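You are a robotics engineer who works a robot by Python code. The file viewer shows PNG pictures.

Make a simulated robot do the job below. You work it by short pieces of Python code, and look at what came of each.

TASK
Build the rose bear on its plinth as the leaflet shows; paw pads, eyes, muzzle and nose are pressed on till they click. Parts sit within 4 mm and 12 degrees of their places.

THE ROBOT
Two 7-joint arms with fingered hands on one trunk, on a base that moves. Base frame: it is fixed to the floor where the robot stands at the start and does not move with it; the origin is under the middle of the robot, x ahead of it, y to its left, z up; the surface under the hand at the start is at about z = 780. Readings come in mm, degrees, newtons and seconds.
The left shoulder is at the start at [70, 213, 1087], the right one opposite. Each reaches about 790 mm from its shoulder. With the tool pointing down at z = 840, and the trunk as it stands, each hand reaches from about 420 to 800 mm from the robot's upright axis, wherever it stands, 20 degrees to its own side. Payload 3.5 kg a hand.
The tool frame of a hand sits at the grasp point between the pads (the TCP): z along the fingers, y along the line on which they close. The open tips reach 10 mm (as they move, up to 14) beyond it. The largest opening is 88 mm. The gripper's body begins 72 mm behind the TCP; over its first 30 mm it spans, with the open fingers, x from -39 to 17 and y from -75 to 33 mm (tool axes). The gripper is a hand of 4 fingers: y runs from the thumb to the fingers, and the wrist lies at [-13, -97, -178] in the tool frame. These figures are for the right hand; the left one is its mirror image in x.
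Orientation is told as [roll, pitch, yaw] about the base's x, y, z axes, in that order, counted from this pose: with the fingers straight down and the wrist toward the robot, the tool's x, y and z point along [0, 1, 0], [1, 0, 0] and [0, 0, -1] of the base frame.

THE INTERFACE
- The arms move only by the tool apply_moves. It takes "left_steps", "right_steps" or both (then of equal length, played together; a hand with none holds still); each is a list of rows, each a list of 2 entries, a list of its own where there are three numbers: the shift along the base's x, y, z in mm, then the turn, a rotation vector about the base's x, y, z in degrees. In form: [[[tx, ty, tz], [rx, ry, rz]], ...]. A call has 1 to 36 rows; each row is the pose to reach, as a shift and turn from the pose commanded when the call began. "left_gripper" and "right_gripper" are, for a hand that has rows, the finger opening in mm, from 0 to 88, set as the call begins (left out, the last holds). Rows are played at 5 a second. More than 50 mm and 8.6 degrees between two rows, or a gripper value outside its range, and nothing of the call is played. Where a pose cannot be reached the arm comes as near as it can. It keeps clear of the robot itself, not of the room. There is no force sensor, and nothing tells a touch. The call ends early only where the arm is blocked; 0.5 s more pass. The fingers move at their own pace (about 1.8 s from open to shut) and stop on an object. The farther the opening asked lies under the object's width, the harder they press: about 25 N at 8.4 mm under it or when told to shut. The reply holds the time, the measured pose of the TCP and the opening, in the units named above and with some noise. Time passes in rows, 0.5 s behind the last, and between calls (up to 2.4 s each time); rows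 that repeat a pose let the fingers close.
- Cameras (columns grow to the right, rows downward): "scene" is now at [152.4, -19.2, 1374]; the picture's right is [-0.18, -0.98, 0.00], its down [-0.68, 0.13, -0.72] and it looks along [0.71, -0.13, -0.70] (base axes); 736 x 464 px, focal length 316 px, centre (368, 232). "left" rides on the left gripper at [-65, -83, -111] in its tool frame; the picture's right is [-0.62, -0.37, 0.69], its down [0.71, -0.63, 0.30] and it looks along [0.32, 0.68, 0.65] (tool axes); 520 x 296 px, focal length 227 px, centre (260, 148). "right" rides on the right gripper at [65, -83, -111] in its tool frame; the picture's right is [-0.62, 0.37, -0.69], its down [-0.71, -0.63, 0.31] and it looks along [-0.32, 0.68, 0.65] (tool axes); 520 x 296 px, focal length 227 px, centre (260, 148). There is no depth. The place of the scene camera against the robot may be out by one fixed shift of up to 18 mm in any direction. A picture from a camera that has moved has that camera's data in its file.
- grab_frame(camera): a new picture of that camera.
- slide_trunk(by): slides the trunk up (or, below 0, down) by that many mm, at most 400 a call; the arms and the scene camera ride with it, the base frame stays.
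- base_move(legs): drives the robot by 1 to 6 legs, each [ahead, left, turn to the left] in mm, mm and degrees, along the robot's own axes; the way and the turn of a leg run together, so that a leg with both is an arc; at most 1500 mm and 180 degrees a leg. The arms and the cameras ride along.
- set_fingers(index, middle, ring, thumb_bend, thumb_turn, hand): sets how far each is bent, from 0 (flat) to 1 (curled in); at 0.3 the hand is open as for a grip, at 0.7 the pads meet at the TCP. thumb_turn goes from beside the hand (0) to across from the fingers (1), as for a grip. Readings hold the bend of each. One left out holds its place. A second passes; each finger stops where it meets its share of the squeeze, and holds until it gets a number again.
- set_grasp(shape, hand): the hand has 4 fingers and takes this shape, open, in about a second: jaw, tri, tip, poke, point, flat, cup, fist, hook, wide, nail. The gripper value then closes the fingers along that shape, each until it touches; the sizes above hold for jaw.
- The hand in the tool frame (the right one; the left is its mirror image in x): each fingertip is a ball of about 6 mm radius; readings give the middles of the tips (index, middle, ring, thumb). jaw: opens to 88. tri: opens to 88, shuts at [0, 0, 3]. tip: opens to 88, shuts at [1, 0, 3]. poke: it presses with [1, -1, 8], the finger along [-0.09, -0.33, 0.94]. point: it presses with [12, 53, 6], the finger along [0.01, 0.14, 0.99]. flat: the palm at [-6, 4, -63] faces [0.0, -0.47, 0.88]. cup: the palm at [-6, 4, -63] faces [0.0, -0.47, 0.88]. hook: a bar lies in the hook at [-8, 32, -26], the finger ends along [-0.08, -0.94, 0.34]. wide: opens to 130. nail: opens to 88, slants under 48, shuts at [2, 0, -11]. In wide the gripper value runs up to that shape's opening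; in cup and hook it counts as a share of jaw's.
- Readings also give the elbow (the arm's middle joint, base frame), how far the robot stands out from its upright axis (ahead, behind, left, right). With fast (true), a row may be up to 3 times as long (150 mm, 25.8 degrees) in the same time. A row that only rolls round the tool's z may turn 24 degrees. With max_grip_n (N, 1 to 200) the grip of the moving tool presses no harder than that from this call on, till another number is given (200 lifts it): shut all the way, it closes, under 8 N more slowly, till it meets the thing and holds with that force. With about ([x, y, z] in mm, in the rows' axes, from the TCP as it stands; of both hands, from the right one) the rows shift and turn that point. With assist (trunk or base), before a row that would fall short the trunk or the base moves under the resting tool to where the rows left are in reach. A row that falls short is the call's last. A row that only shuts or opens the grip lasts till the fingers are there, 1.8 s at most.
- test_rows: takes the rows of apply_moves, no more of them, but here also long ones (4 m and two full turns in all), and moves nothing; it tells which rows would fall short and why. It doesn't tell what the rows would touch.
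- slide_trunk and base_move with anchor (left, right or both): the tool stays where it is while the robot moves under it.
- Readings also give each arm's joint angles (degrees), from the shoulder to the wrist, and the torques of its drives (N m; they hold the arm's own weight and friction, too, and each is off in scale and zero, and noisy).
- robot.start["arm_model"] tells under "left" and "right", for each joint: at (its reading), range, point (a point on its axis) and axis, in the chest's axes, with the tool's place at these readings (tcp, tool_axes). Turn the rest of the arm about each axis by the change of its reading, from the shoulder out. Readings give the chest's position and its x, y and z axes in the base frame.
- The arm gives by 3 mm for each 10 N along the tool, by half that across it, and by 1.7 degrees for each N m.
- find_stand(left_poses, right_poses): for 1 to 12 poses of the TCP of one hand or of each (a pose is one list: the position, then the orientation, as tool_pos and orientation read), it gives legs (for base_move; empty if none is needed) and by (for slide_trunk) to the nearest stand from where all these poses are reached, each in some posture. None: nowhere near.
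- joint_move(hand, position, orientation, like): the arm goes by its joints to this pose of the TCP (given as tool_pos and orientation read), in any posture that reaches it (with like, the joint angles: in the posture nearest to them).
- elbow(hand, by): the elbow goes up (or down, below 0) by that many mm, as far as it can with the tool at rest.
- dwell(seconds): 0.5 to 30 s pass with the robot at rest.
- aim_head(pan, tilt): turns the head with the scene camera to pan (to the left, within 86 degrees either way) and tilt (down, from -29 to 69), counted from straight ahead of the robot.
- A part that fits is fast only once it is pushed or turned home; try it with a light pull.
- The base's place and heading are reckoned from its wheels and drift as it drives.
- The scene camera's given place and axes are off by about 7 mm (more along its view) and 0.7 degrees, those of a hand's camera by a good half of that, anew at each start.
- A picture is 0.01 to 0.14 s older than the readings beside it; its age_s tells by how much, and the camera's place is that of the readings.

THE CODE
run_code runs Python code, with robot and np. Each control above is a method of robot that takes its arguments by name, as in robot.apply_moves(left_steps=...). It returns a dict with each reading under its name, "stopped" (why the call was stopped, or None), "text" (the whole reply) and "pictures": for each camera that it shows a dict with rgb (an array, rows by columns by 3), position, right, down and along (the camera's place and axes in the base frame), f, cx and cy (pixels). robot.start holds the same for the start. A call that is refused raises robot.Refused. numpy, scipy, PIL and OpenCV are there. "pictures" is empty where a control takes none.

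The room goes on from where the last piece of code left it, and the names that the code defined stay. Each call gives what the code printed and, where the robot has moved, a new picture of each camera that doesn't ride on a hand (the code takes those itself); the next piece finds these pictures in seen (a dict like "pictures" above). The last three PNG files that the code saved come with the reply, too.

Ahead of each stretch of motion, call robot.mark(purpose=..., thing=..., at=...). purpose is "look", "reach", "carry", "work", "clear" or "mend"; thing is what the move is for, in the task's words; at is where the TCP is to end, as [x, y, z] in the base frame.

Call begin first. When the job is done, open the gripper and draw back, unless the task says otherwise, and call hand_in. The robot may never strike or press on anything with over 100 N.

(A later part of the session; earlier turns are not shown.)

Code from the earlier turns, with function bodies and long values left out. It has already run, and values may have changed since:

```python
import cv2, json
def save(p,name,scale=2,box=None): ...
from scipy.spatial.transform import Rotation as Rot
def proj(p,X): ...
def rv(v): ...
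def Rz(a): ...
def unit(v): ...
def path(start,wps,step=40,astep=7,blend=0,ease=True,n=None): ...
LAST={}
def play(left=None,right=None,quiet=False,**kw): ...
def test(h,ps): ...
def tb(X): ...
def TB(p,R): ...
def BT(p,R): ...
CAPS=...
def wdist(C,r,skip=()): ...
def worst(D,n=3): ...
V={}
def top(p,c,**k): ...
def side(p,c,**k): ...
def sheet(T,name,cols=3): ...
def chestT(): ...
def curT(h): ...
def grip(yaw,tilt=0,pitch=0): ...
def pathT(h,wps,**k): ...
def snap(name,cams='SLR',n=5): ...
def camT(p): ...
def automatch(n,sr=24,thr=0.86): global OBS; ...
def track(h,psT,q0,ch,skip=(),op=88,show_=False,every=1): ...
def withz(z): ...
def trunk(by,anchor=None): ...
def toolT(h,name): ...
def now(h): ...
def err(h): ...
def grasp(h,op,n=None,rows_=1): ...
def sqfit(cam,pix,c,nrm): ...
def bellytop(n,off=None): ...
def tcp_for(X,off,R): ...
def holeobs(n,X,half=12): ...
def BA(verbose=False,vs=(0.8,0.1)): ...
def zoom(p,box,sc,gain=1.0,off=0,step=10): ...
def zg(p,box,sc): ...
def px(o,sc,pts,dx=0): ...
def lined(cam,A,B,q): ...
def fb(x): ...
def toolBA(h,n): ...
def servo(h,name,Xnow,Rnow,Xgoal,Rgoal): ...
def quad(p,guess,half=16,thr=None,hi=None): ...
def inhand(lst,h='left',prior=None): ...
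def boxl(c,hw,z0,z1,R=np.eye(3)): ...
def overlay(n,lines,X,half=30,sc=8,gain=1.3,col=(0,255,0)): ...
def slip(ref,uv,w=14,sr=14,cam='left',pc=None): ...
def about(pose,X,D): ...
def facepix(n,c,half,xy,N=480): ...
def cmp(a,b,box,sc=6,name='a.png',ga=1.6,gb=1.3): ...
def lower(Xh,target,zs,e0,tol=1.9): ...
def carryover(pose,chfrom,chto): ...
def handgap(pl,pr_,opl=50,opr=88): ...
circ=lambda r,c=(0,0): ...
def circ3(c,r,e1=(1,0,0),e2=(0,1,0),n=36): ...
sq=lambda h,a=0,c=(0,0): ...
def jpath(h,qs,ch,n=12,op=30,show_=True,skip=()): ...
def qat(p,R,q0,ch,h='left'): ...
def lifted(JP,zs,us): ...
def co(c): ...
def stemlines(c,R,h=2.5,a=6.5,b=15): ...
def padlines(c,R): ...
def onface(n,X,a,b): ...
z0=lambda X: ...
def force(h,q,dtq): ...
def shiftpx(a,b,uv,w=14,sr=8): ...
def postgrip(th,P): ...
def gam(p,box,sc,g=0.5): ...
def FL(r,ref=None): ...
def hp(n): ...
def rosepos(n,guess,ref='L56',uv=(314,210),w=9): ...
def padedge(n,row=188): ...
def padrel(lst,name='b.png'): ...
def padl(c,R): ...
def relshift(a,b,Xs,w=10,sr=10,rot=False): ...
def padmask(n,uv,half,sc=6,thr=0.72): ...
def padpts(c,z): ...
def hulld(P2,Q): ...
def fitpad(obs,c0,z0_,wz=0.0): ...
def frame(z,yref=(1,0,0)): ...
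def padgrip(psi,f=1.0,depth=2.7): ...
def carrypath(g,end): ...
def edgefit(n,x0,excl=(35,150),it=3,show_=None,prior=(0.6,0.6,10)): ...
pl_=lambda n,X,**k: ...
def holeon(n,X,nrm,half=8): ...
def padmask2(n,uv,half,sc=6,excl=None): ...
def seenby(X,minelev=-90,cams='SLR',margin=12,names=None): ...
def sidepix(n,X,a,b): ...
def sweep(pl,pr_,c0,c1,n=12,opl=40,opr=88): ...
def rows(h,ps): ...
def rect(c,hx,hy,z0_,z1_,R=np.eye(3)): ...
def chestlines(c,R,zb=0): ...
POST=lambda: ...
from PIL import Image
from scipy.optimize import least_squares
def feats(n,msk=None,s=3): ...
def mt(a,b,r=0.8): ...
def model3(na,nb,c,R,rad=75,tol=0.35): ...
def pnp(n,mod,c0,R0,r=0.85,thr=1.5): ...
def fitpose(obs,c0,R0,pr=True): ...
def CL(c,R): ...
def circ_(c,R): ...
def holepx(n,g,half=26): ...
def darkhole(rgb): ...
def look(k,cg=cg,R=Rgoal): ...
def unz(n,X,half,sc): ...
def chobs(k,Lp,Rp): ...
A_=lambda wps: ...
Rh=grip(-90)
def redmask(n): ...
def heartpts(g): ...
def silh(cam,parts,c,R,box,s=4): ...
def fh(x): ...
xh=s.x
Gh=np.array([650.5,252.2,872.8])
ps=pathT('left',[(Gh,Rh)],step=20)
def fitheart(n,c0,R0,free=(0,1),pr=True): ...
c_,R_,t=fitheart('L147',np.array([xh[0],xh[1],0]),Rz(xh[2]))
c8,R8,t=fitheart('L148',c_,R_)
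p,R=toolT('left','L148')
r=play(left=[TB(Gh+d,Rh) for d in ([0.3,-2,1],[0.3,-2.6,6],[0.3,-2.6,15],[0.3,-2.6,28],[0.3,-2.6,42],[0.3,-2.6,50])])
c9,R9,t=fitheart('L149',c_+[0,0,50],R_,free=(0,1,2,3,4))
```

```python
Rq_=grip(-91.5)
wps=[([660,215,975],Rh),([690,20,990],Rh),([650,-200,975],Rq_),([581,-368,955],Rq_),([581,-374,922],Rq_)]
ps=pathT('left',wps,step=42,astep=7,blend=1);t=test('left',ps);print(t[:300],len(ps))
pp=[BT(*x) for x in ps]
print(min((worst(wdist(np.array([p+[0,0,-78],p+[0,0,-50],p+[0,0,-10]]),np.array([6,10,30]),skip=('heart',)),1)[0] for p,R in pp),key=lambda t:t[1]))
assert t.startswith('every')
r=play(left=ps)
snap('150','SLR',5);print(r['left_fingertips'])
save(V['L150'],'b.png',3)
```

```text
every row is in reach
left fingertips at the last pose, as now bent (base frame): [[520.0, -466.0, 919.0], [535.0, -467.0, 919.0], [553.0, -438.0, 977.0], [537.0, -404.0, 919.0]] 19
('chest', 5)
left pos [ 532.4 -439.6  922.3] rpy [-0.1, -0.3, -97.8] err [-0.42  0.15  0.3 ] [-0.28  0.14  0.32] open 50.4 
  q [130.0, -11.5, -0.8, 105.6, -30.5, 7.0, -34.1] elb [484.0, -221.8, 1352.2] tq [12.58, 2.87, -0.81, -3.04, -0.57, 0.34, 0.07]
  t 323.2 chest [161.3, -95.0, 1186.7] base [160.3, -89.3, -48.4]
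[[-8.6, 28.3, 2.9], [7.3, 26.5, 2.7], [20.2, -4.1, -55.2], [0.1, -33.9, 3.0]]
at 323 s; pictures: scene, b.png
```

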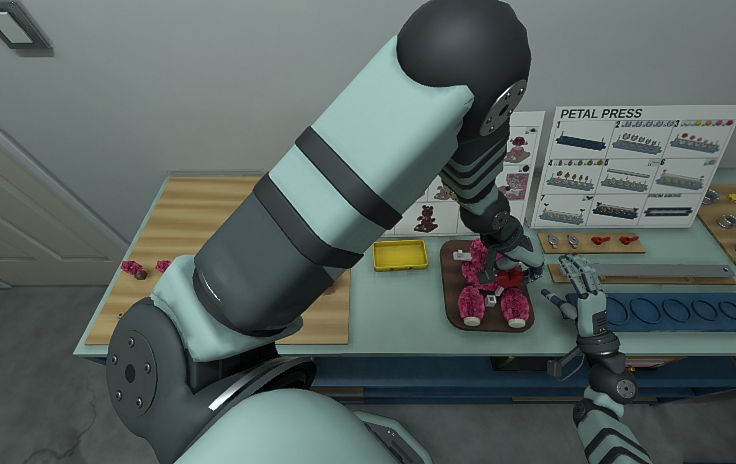

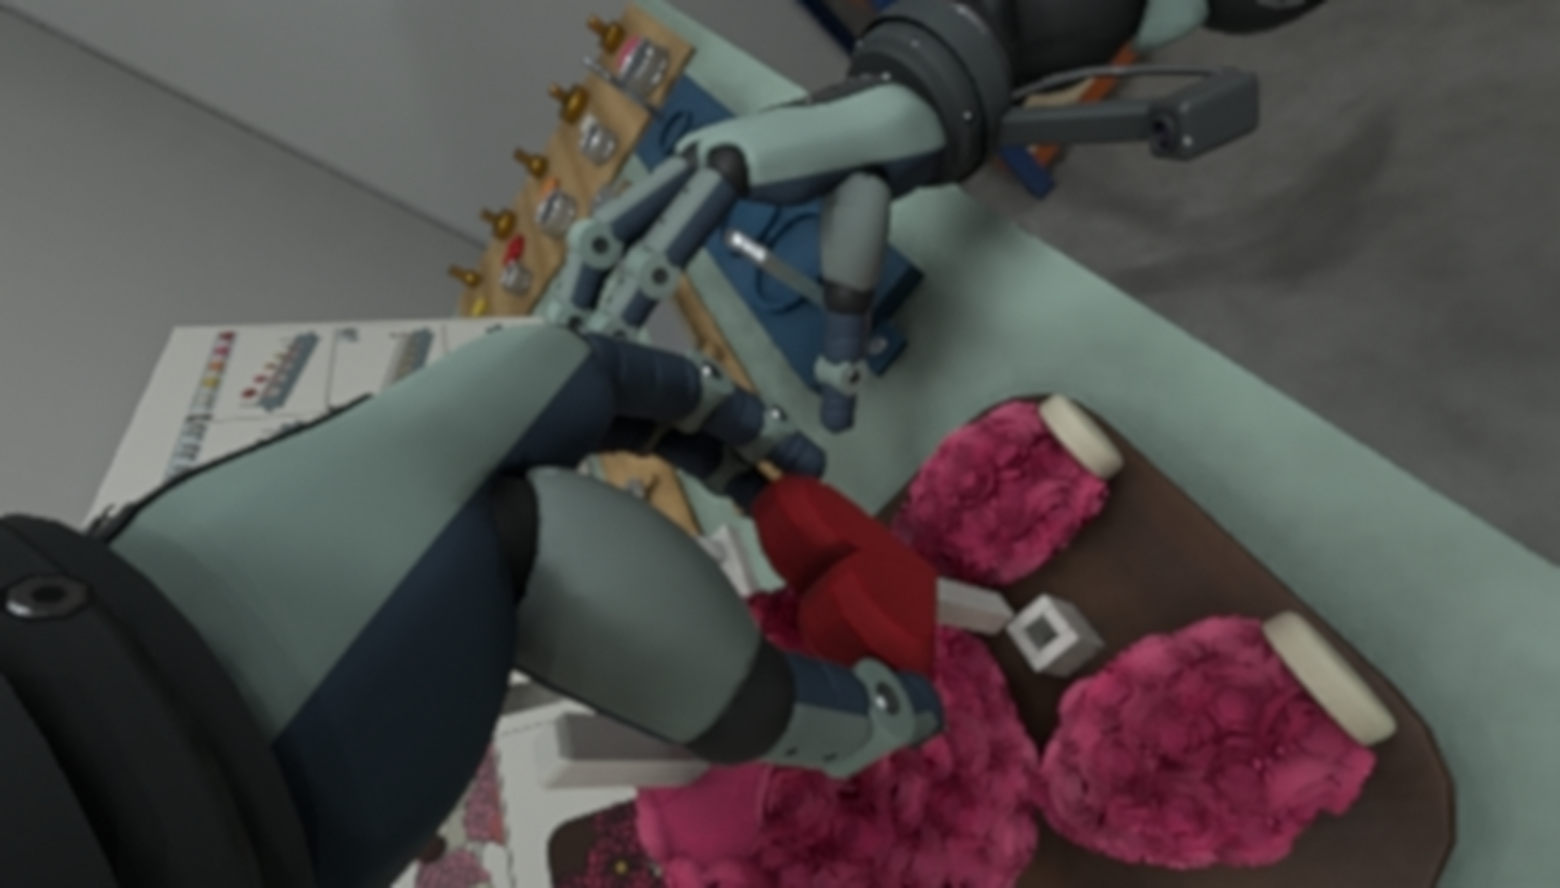

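```python
automatch('S150');automatch('L150');automatch('R150');BA()
def stem(X,L=40,hw=4,R=Rz(-1.5)): return rect(X,hw,hw,0,L,R)
Xs=np.array([581,-371,819.])
for n in ('L144','L150','L143'):
    try: print(n,holeon(n,Xs,np.array([0,0,1.]),14 if n!='L150' else 9))
    except Exception as e: print(n,e)
Xt=np.array([581,-371,840.])
Ls=rect(Xs,9.3,9.3,-21,0,Rz(-1.5))+rect(Xs,4.4,4.4,0,0,Rz(-1.5))+stem(Xt)
sheet([overlay(n,Ls,Xt,half=h,sc=int(330/h),gain=g) for n,h,g in (('L150',33,1.3),('S150',22,1.4),('R150',55,1.8))],'a.png',3)
```

```text
S150 44 43 shift px [ 0.36 -0.02]
L150 few 1
R150 62 57 shift px [-0.52  0.18]
L144 (array([ 579.27, -369.3 ,  819.  ]), 352.6666666666667)
L150 (array([ 580.22, -369.  ,  819.  ]), 69.30555555555556)
L143 (array([ 579.21, -369.52,  819.  ]), 182.91666666666666)
at 323 s; pictures: a.png
```

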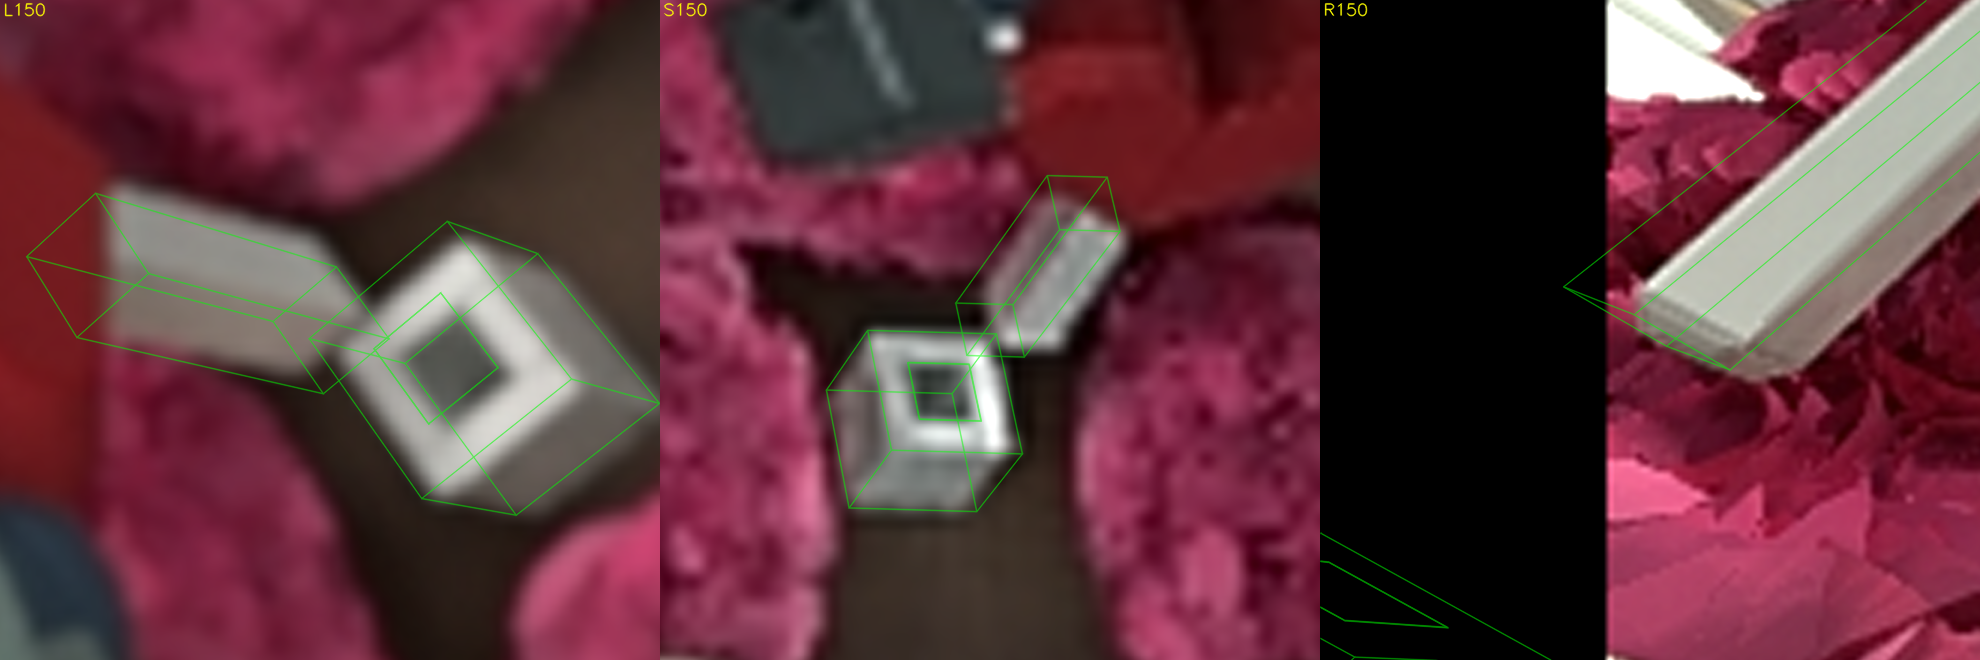

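```python
def linefit(obs,c0,R0,free=range(6),pr=True,w0=0.02):
    """obs: (view, A, B, [pixels on that edge]) with A,B in the part's frame"""
    cams={o[0]:camT(V[o[0]]) for o in obs};free=list(free)
    def pose(x):
        y=np.zeros(6);y[free]=x;return c0+y[:3],rv(y[3:])@R0
    def f(x):
        c,R=pose(x);o=[]
        for n,A,B,px in obs:
            a,b=proj(cams[n],c+R@np.array(A,float)),proj(cams[n],c+R@np.array(B,float));d=unit(b-a)
            o+=[d[0]*(p[1]-a[1])-d[1]*(p[0]-a[0]) for p in px]
        return np.r_[o,x*w0]
    s=least_squares(f,np.zeros(len(free)));c,R=pose(s.x)
    if pr: print('c',c.round(1),'zyx',Rot.from_matrix(R).as_euler('ZYX',degrees=True).round(1),'zaxis',np.degrees(R[:2,2]).round(1),'res',s.fun[:-len(free)].round(1))
    return c,R
Lz=unz('L150',Xt,33,10);Rq0=unz('R150',Xt,55,6);Rq=lambda x,y:Rq0(x-1320,y)
h=3.7;E=lambda a,b:((a*h,b*h,0),(a*h,b*h,30))
obs=[('L150',*E(-1,-1),[Lz(112,183),Lz(320,233)]),('L150',*E(1,1),[Lz(112,340),Lz(310,378)]),('L150',*E(-1,1),[Lz(115,255),Lz(325,300)]),
('R150',*E(-1,1),[Rq(1640,288),Rq(1960,0)]),('R150',*E(-1,-1),[Rq(1745,340),Rq(1979,105)]),('R150',*E(1,-1),[Rq(1805,368),Rq(1979,207)]),('R150',(-h,h,1.5),(-h,-h,1.5),[Rq(1642,295),Rq(1742,342)])]
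ct,Rt=linefit(obs,Xt,Rz(-1.5))
Ls=rect(Xs,9.3,9.3,-21,0,Rz(-1.5))+rect(Xs,4.4,4.4,0,0,Rz(-1.5))+rect(ct,h,h,0,40,Rt)
sheet([overlay(n,Ls,Xt,half=h_,sc=int(330/h_),gain=g) for n,h_,g in (('L150',33,1.3),('S150',22,1.4),('R150',55,1.8))],'a.png',3)
```

```text
c [ 581.4 -374.7  840.8] zyx [-7.  -1.6 -3.4] zaxis [-1.2  3.6] res [ 0.6  1.2 -1.6 -1.7  0.4  0.7 -1.6 -0.8  0.6 -0.3  0.5  2.2  0.2 -0.2]
at 323 s; pictures: a.png
```

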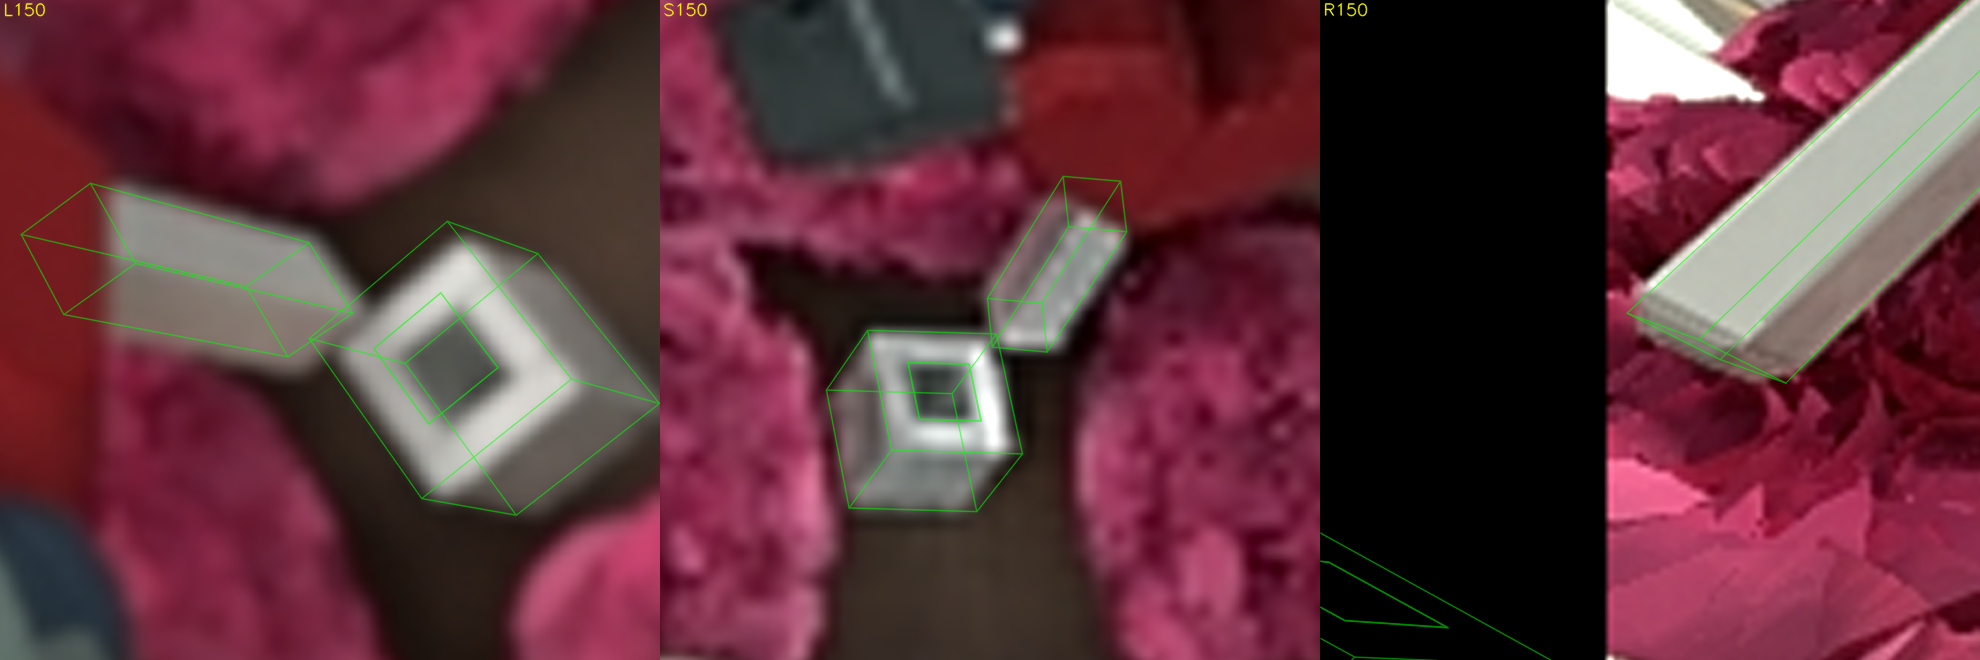

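```python
def upright(R):
    z=R[:,2];a=np.cross(z,[0,0,1.]);return rv(np.degrees(a))
ct=np.array([581.6,-375.0,840.5]);D=upright(Rt)
Xg=np.array([581,-370.6,823.5])
pg,Rgl=servo('left','L150',ct,np.eye(3),Xg,D);print(pg)
r=play(left=pathT('left',[(pg,Rgl)],step=10))
snap('151','SL',5);print(r['left_fingertips'])
automatch('S151');BA()
Xs=np.array([581,-370.6,819.])
Ls=rect(Xs,8.8,8.8,-21,0,Rz(-1.5))+rect(Xg,h,h,0,40,Rz(-1.5))
sheet([overlay(n,Ls,Xg,half=h_,sc=int(400/h_),gain=g) for n,h_,g in (('L151',25,1.3),('S151',16,1.3))],'a.png',2)
```

```text
[ 582.03 -374.77  905.  ]
left pos [ 533.9 -440.5  904.7] rpy [-1.0, 3.5, -97.8] err [ 0.11  0.05 -0.3 ] [-0.08 -0.25  0.35] open 48.8 
  q [127.1, -9.4, 2.6, 101.9, -24.7, 2.4, -34.0] elb [491.7, -224.4, 1339.7] tq [14.01, 2.65, -0.33, -2.77, -0.52, 0.41, 0.03]
  t 324.5 chest [161.3, -95.2, 1186.7] base [160.3, -89.3, -48.4]
[[-8.6, 28.3, 2.9], [7.2, 27.8, 2.4], [20.2, -4.1, -55.2], [-0.1, -35.6, 2.1]]
S151 43 40 shift px [ 0.38 -0.03]
at 324 s; pictures: scene, a.png
```

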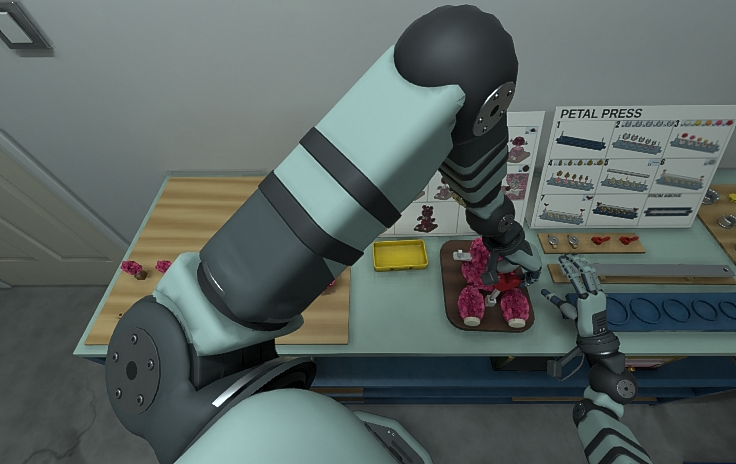

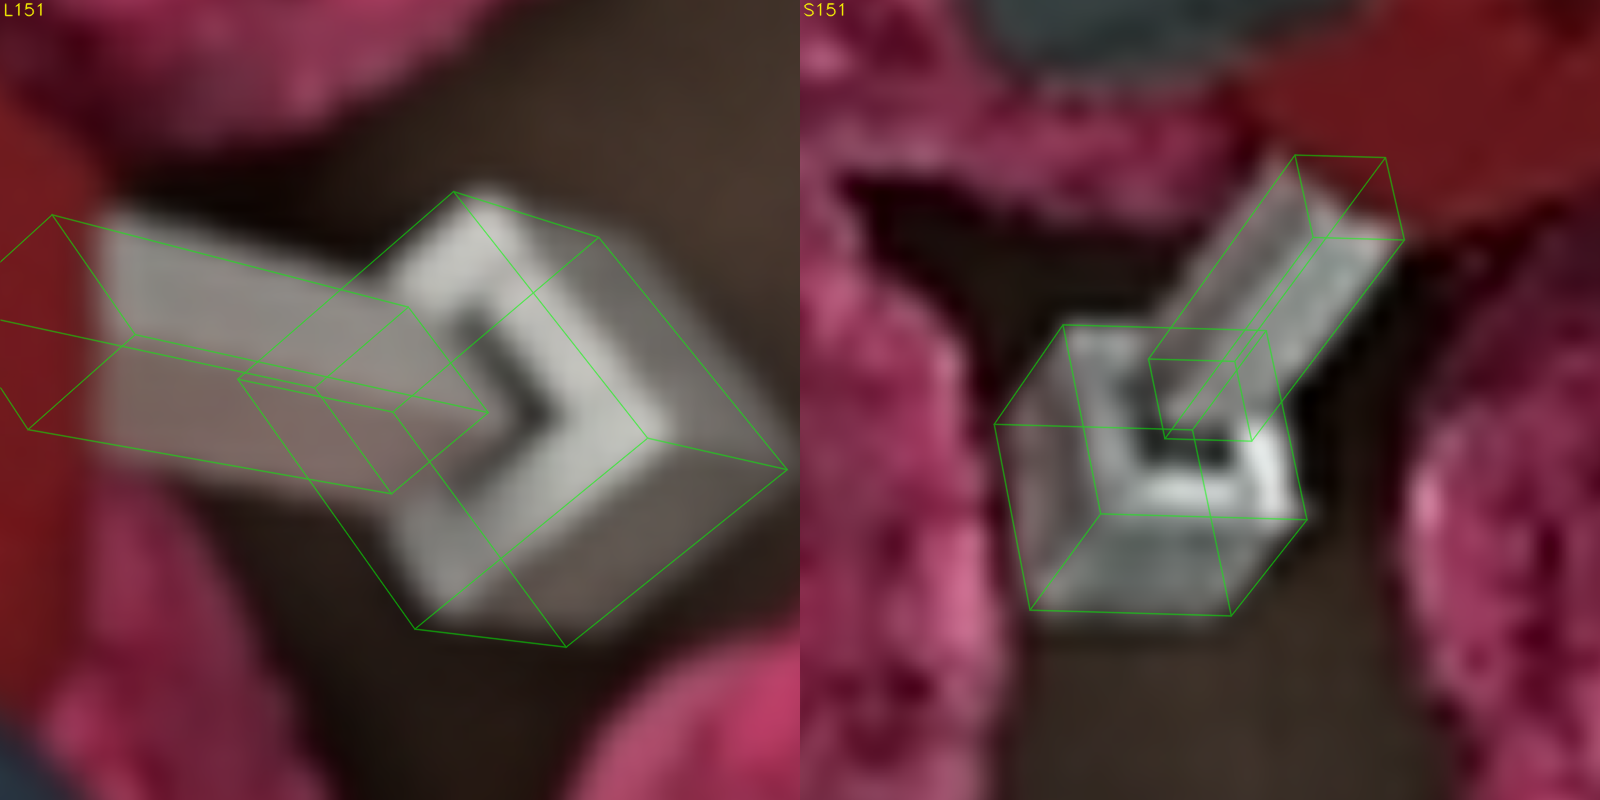

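```python
pc,Rc=curT('left');pc=pc+[-0.3,-0.4,0]
def heartpx(n):
    m=redmask(n)[4*150:4*235,4*245:4*325];f=cv2.resize(V[n]['rgb'].astype(np.float32),None,fx=4,fy=4)[4*150:4*235,4*245:4*325];m=m*(f[...,2]<f[...,1]*1.35+3)
    yy,xx=np.mgrid[:m.shape[0],:m.shape[1]];return np.array([(xx*m).sum(),(yy*m).sum()])/m.sum()/4
r=play(left=[TB(pc+[0,0,-d],Rc) for d in (3,6,9,11)],quiet=True);tq0=np.array(r['left_joint torques'])
snap('152','L',3);err('left');print(r['left_fingertips'])
print(shiftpx('L151','L152',(283,190),8,8))
Image.fromarray(zoom(V['L152'],(240,140,400,250),6,1.3)).save('a.png')
```

```text
left at [ 580.3  -374.22  894.5 ] err [-1.43  0.88  0.5 ] [-0.09 -0.19  0.28]
[[-8.6, 28.3, 2.9], [7.2, 27.8, 2.4], [20.2, -4.1, -55.2], [-0.1, -35.6, 2.1]]
(array([-0.3 , -0.16], dtype=float32), 0.98)
at 326 s; pictures: scene, a.png
```

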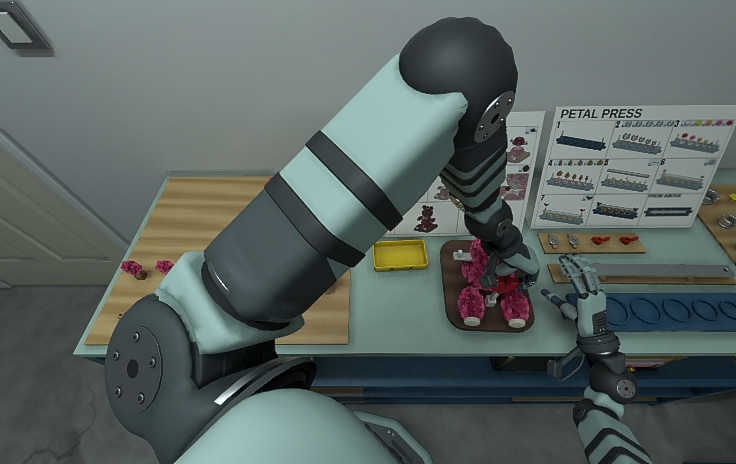

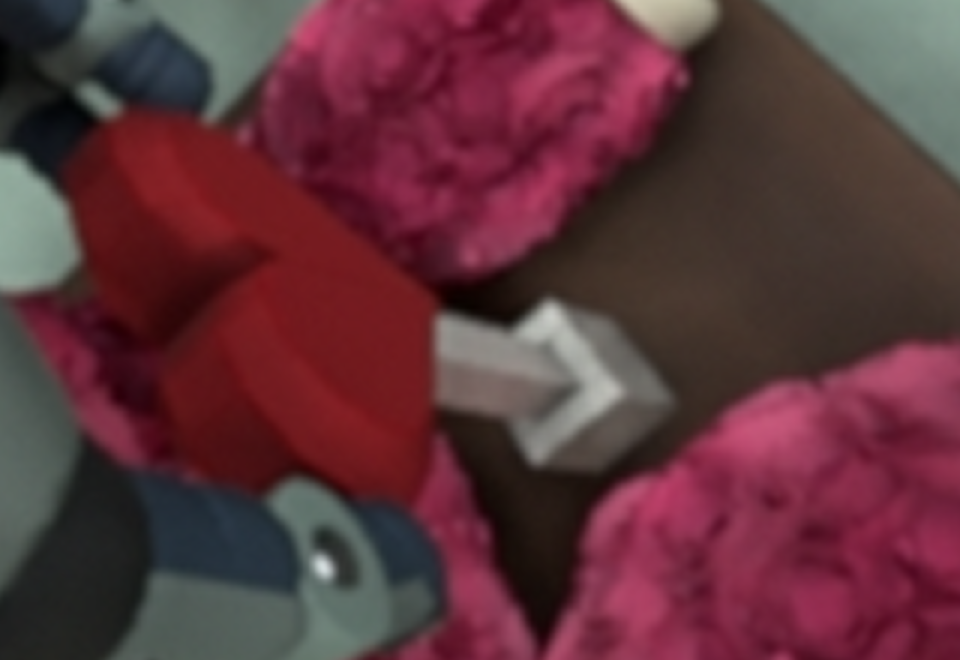

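```python
pc,Rc=curT('left')
r=play(left=[TB(pc+[0,0,-d],Rc) for d in (4,9,13,15)],quiet=True);FL(r,tq0)
snap('153','SL',4);err('left');print(r['left_fingertips'])
print(shiftpx('L151','L153',(283,190),8,8))
Image.fromarray(zoom(V['L153'],(240,140,400,250),6,1.3)).save('a.png')
sb=seenby([790,2,800]);print(sb[:12])
```

```text
F [ 0.5 -0.4 -0.6]
left at [ 580.7  -373.18  879.09] err [-1.03  1.93  0.09] [-0.15 -0.2   0.3 ]
[[-8.6, 28.3, 2.9], [7.2, 27.8, 2.4], [20.2, -4.1, -55.2], [-0.1, -35.6, 2.1]]
(array([-0.33, -0.19], dtype=float32), 0.98)
[('L31', 177, 37, -102), ('L32', 177, 38, -102), ('L30', 235, 53, -92), ('L9', 254, 37, -72), ('L8', 255, 37, -72), ('L10', 272, 41, -72), ('L7', 332, 50, -73), ('L18', 409, 17, -68), ('L19', 409, 17, -68), ('L147', 434, 25, -58), ('L148', 434, 25, -58), ('L145', 439, 33, 53)]
at 327 s; pictures: scene, a.png
```

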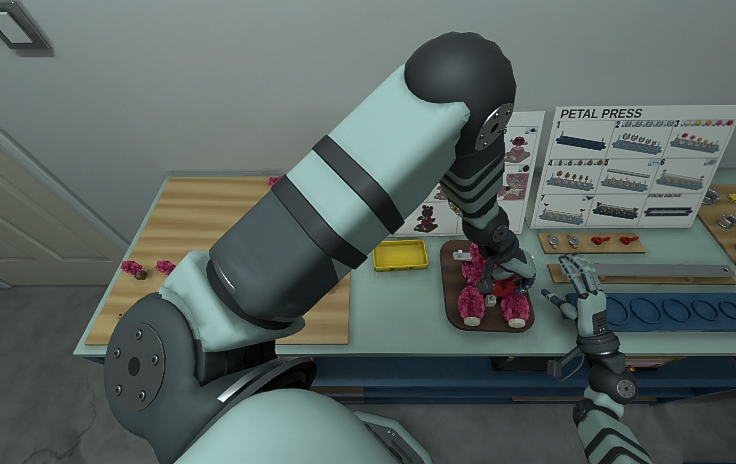

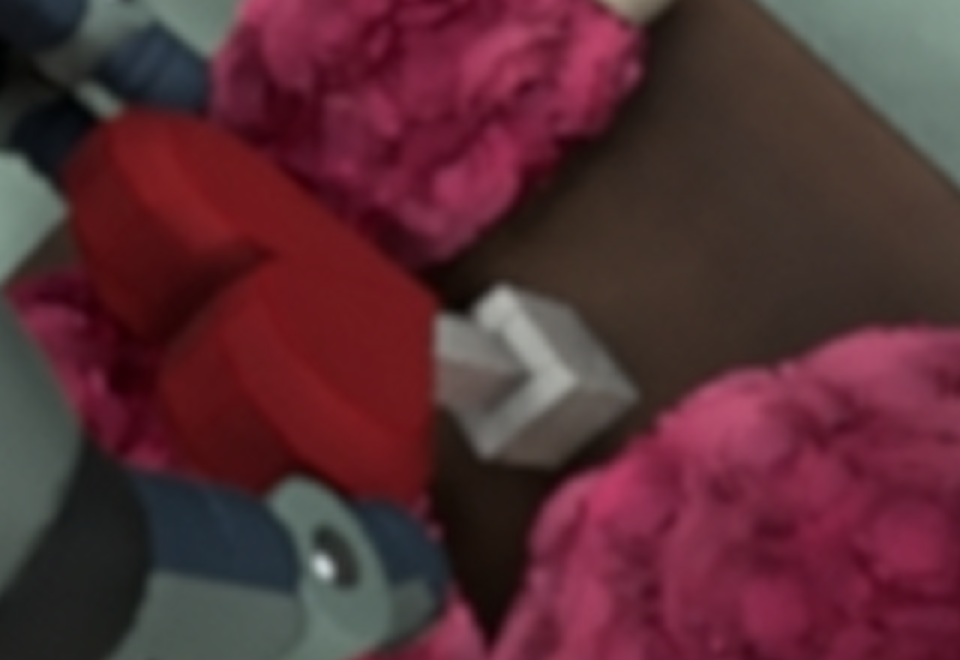

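```python
T=[side(V[n],[785,2,805],half=55,n=480,gain=1.2,lab=n) for n in ('L31','L30','L9','L18','L145','S146')]
sheet(T,'a.png',3)
T=[top(V[n],[790,2,807],half=55,n=480,gain=1.1,lab=n) for n in ('L31','L30','L9','L7','L145','S146')]
sheet(T,'b.png',3)
```

```text
at 327 s; pictures: a.png, b.png
```

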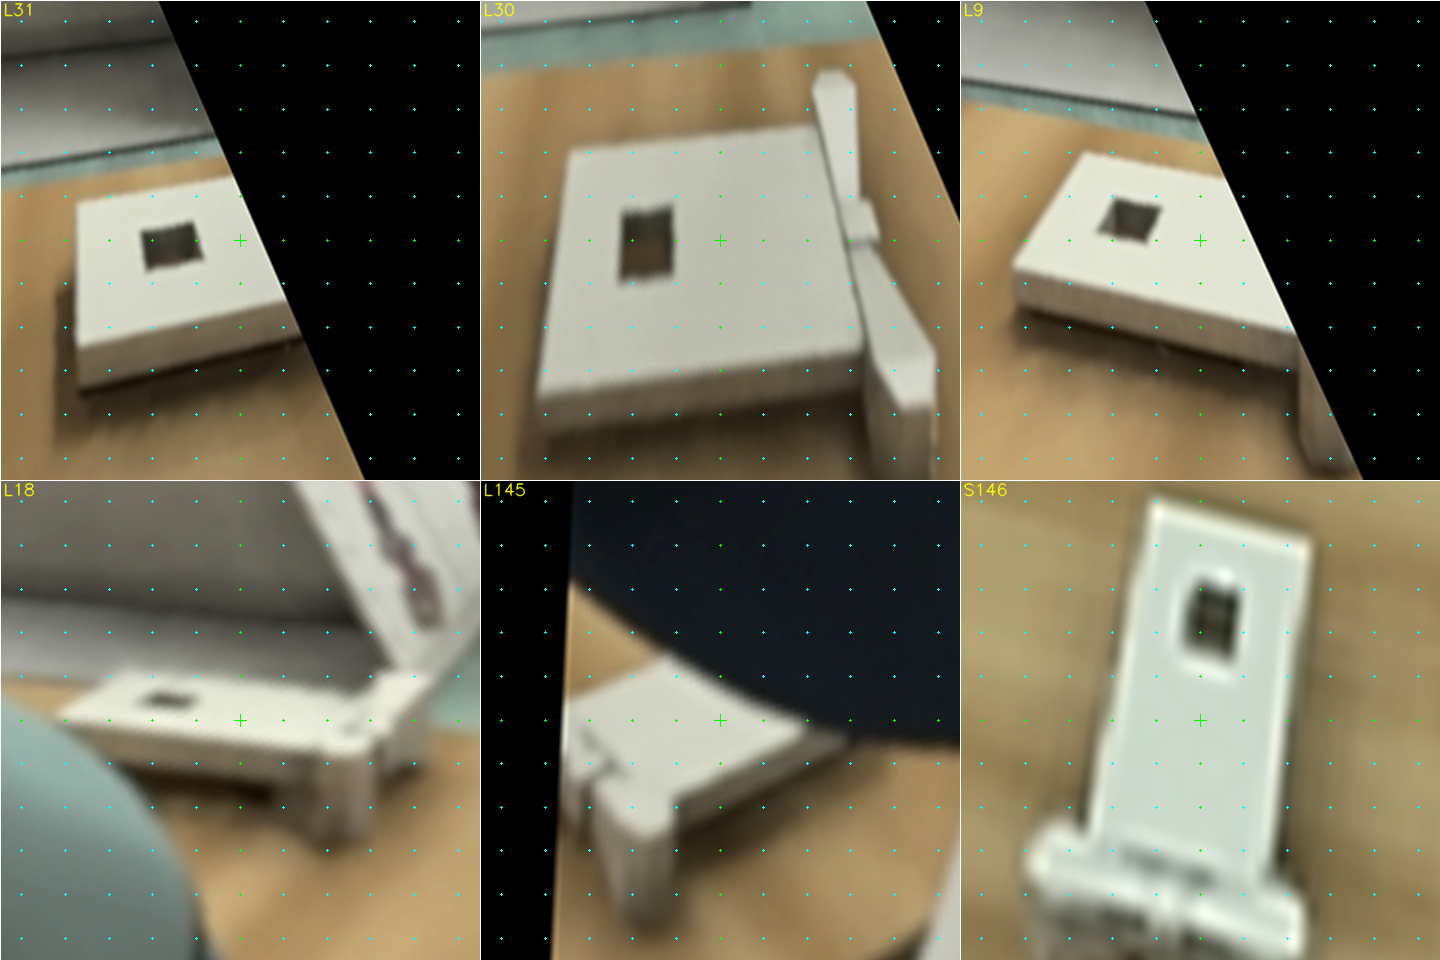

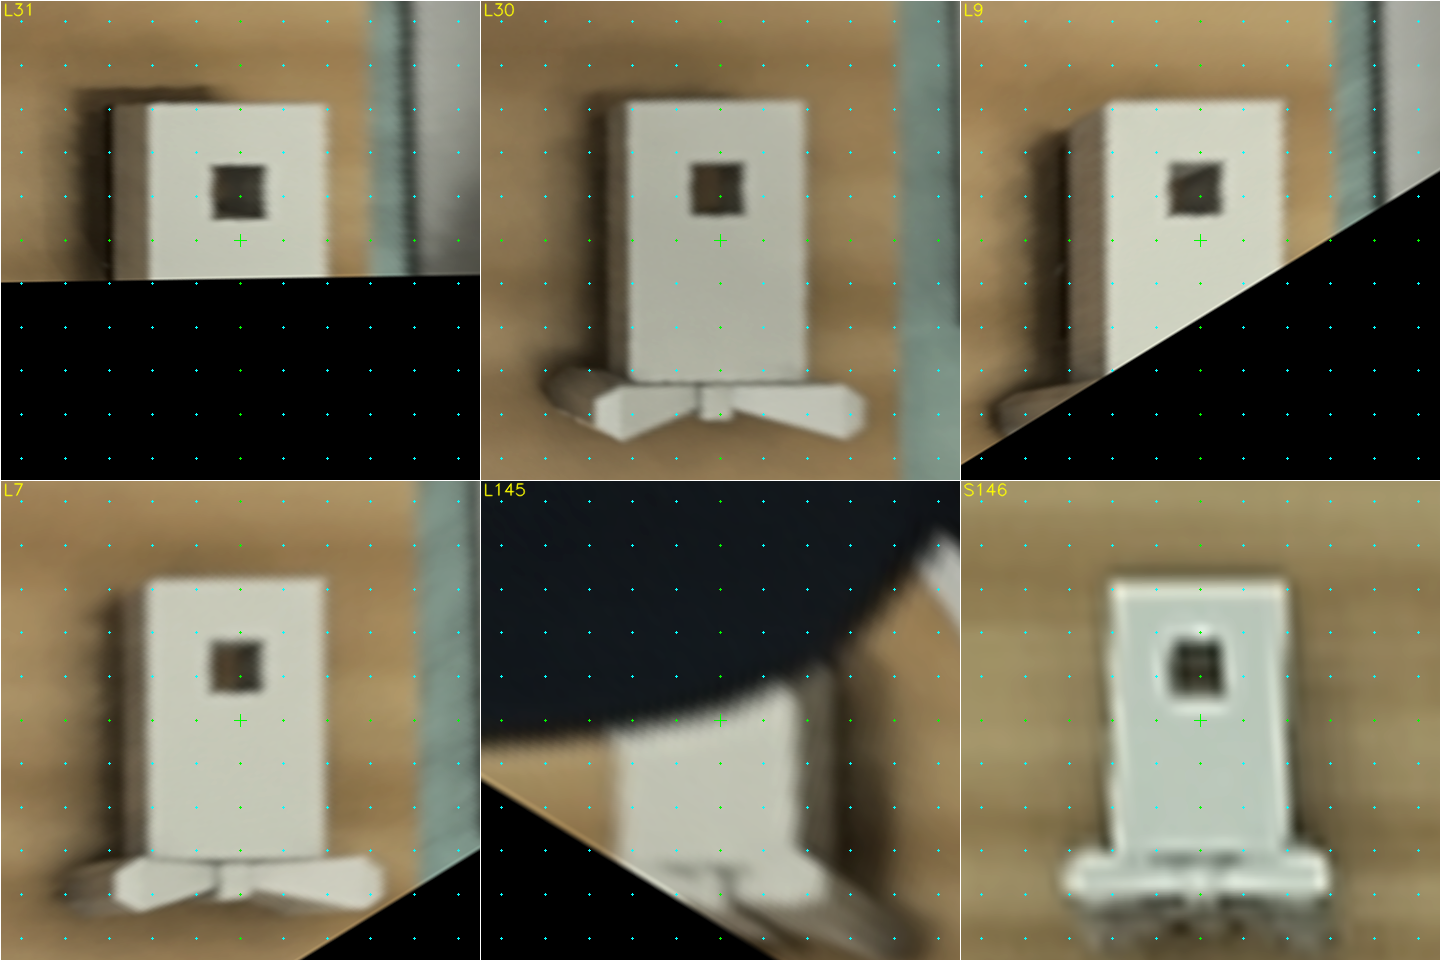

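```python
pc,Rc=curT('left')
CAPS['heart']=([581,-386,877],[581,-356,877],14)
Gb=np.array([801.5,2.5,807.6])
pre=[TB(pc,Rc),TB(pc+[0,0,2],Rc)]
wps=[(pc+[0,3,62],Rc),([650,-220,975],Rh),([790,-10,915],Rh),(Gb+[0,0,36],Rh)]
pT=path((pc+[0,0,2],Rc),A_(wps),step=42,astep=7,blend=0.8);ps=[TB(*x) for x in pT]
t=test('left',pre+ps);print(t[:200],len(pre+ps))
print(track('left',pT,LAST['left_joint angles'],chestT(),skip=('bow',),op=66,show_=True,every=1)[1])
```

```text
every row is in reach
left fingertips at the last pose, as now bent (base frame): [[783.0, -118.0, 840.0], [798.0, -120.0, 840.0], [816.0, -89.0, 898.0], [798.0, -56.0, 841.0]] 17
0 [ 583. -372.  902.] [125.  -1.  11. 102. -15.   0. -40.] 0.0 [('heart', 10), ('chest', 13)] [('post', 113)] 156
1 [ 588. -359.  932.] [129.   8.  18. 106.  -6.  -3. -46.] 0.0 [('chest', 23), ('heart', 30)] [('post', 143)] 168
2 [ 600. -331.  949.] [131.  20.  24. 111.   3.  -3. -54.] 0.0 [('post', 12), ('chest', 28)] [('post', 170)] 194
3 [ 616. -295.  958.] [132.  33.  28. 115.  11.  -3. -62.] 0.0 [('post', 24), ('chest', 41)] [('post', 199)] 222
4 [ 633. -259.  966.] [132.  46.  33. 118.  21.  -4. -71.] 0.1 [('post', 59), ('chest', 64)] [('post', 230)] 242
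5 [ 651. -223.  969.] [132.  58.  38. 119.  31.  -6. -79.] 0.1 [('brk', 73), ('chest', 92)] [('leaflet', 237)] 256
6 [ 671. -189.  965.] [128.  69.  45. 118.  39.  -8. -88.] 0.0 [('brk', 88), ('chest', 119)] [('leaflet', 217)] 264
7 [ 693. -155.  956.] [123.  76.  53. 115.  45. -11. -97.] 0.0 [('brk', 110), ('head', 128)] [('leaflet', 196)] 268
8 [ 715. -122.  947.] [ 115.   82.   61.  110.   50.  -14. -106.] 0.0 [('head', 106), ('leaflet', 111)] [('leaflet', 179)] 269
9 [738. -89. 937.] [ 115.   85.   60.  105.   51.  -18. -113.] 0.0 [('leaflet', 87), ('head', 93)] [('leaflet', 170)] 269
10 [759. -56. 927.] [ 105.   87.   69.   98.   54.  -21. -121.] 0.0 [('leaflet', 63), ('head', 89)] [('leaflet', 167)] 269
11 [779. -27. 913.] [ 104.   87.   68.   91.   53.  -26. -128.] 0.0 [('leaflet', 45), ('head', 93)] [('wall', 165)] 269
12 [792.  -8. 886.] [ 109.   86.   55.   85.   47.  -29. -131.] 0.0 [('leaflet', 38), ('table', 89)] [('wall', 152)] 269
13 [799.  -0. 857.] [ 113.   83.   42.   81.   37.  -33. -129.] 0.0 [('leaflet', 34), ('table', 60)] [('wall', 145)] 269
14 [802.   2. 844.] [ 116.   80.   31.   80.   28.  -35. -126.] 0.0 [('leaflet', 35), ('table', 47)] [('wall', 143)] 270
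[ -0.  22.  10. 113. 156.]
at 327 s; pictures: scene
```

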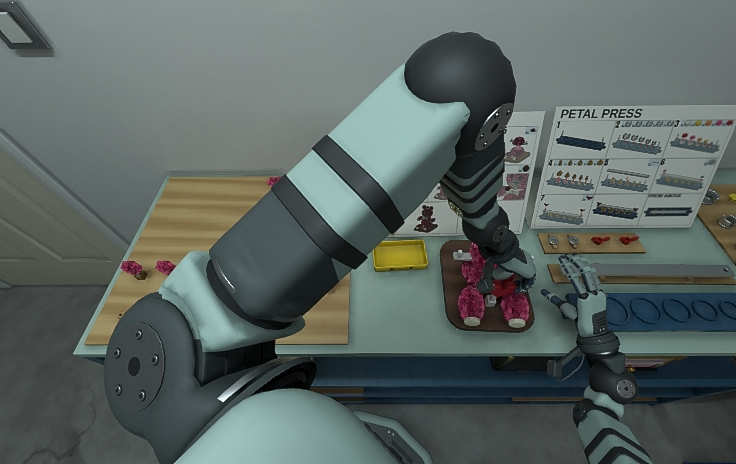

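```python
wps=[(pc+[-3,0,55],Rc),([590,-285,965],Rh),([790,-5,915],Rh),(Gb+[0,0,36],Rh)]
pT=path((pc+[0,0,2],Rc),A_(wps),step=42,astep=7,blend=0.6);ps=[TB(*x) for x in pT]
t=test('left',pre+ps);print(t[:30],len(pre+ps))
print(track('left',pT[1:],LAST['left_joint angles'],chestT(),skip=('bow',),op=66)[1])
assert t.startswith('every')
robot.mark(purpose='clear',thing='heart',at=tb(pc+[-3,0,55]).round().tolist())
r=play(left=pre+ps[:2],left_gripper=68,quiet=True)
robot.mark(purpose='reach',thing='bow collar',at=tb(Gb).round().tolist())
r=play(left=ps[2:],left_gripper=60)
snap('154','SLR',5)
def bowlines(c,R): return rect(c,6.2,6.2,0,0,R)+rect(c+R@[-11.8,0,0],32,20.3,-6.5,0,R)
cb=np.array([801.5,2.5,807.5])
Image.fromarray(overlay('L154',bowlines(cb,Rz(0.3)),cb-[12,0,0],half=70,sc=7,gain=1.1)).save('a.png')
Image.fromarray(zoom(V['S154'],(420,210,580,340),6,1.3)).save('b.png')
```

```text
every row is in reach
left fin 18
[ -0.  21.  27. 143. 141.]
left pos [795.4 -92.  841.9] rpy [0.0, 0.0, -96.5] err [ 0.02 -0.77 -1.7 ] [0.   0.   0.14] open 61.7 
  q [117.2, 50.2, -25.9, 77.3, -47.6, -29.3, -78.6] elb [654.0, 24.4, 1246.2] tq [9.01, -6.21, 0.07, -2.58, -0.7, 0.15, 0.06]
  t 333.2 chest [162.7, -93.6, 1186.3] base [160.2, -89.3, -48.4]
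at 333 s; pictures: scene, a.png, b.png
```

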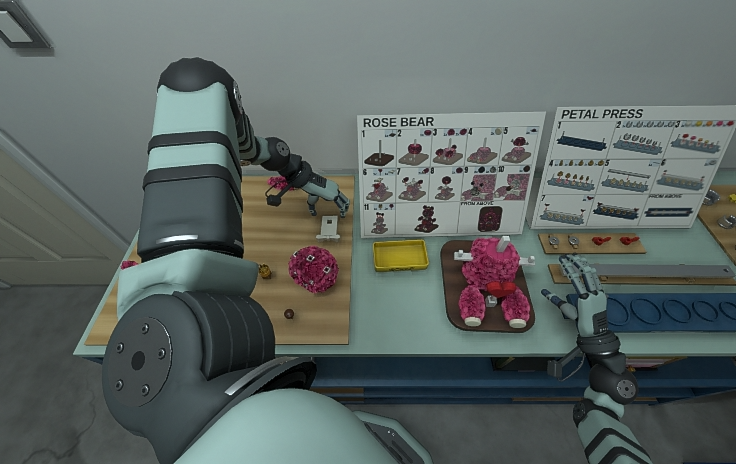

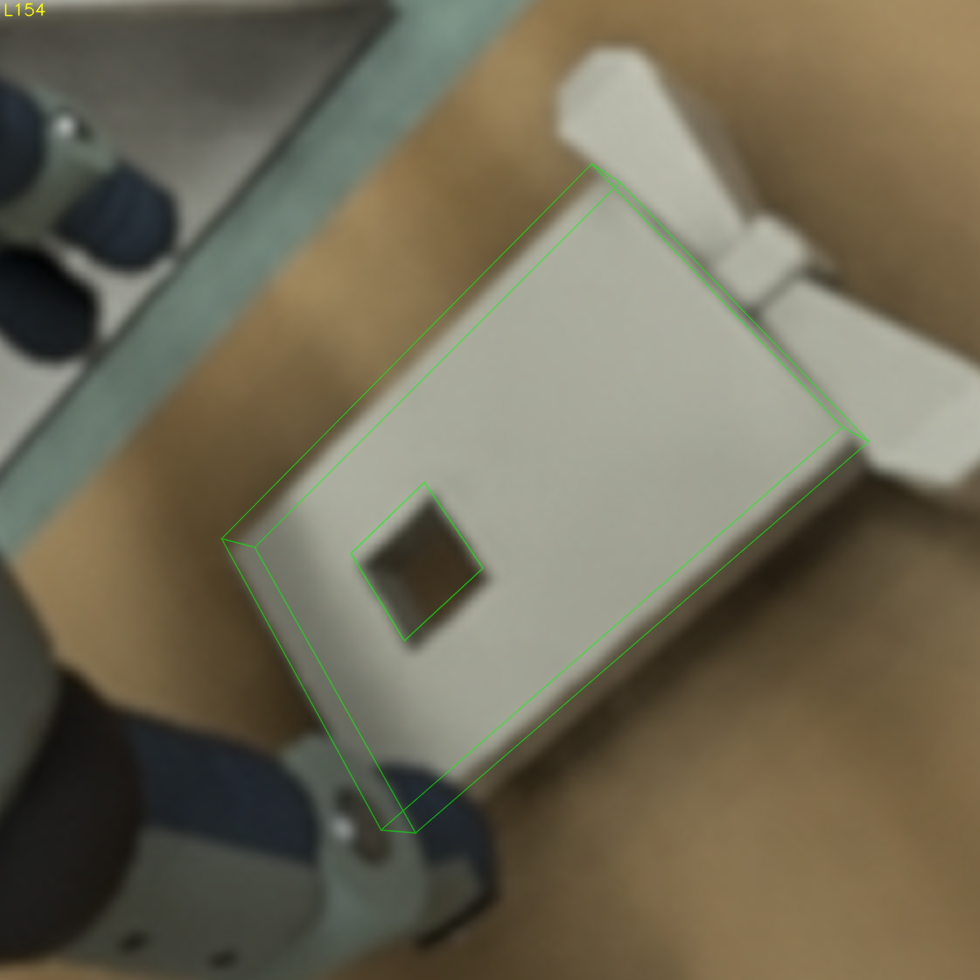

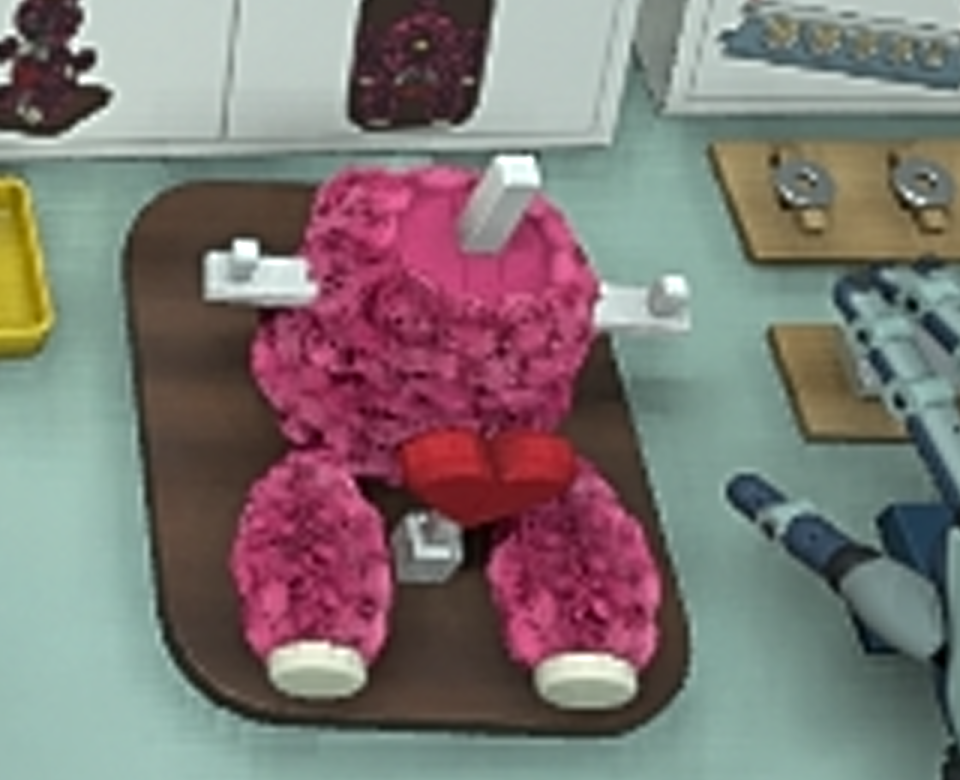

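```python
X,a=holeon('L154',cb,np.array([0,0,1.]),18);p,R=toolT('left','L154');print(X,p,curT('left')[0])
tg=X+[0,-2.0,0.3]
Gb=curT('left')[0]+(tg-p);Gb[2]+=0.0;print(Gb)
r=play(left=pathT('left',[(Gb,Rh)],step=15))
snap('155','L',5)
X,a=holeon('L155',cb,np.array([0,0,1.]),22);p,R=toolT('left','L155');print(X,p,R.T@(X-p),r['left_fingertips'])
Image.fromarray(overlay('L155',bowlines(X,Rz(0.3)),cb-[12,0,0],half=85,sc=6,gain=1.1)).save('a.png')
```

```text
[801.32   4.44 807.5 ] [800.74   3.26 842.58] [801.5   2.5 843.6]
[802.08   1.68 808.82]
left pos [795.7 -92.  808.2] rpy [-0.1, 0.0, -96.5] err [-0.16  0.11 -0.62] [0.01 0.1  0.14] open 61.7 
  q [107.9, 52.0, -18.7, 72.2, -47.3, -28.2, -79.0] elb [659.1, 24.4, 1216.2] tq [9.42, -3.38, 0.17, -2.74, -0.76, 0.03, 0.12]
  t 334.4 chest [162.7, -93.6, 1186.3] base [160.3, -89.3, -48.4]
[801.81   3.38 807.5 ] [800.97   1.86 808.68] [ 0.84 -1.52  1.18] [[-7.2, 35.6, 3.9], [6.6, 36.4, 3.2], [21.1, -6.4, -46.0], [-0.1, -35.4, 2.6]]
at 334 s; pictures: scene, a.png
```

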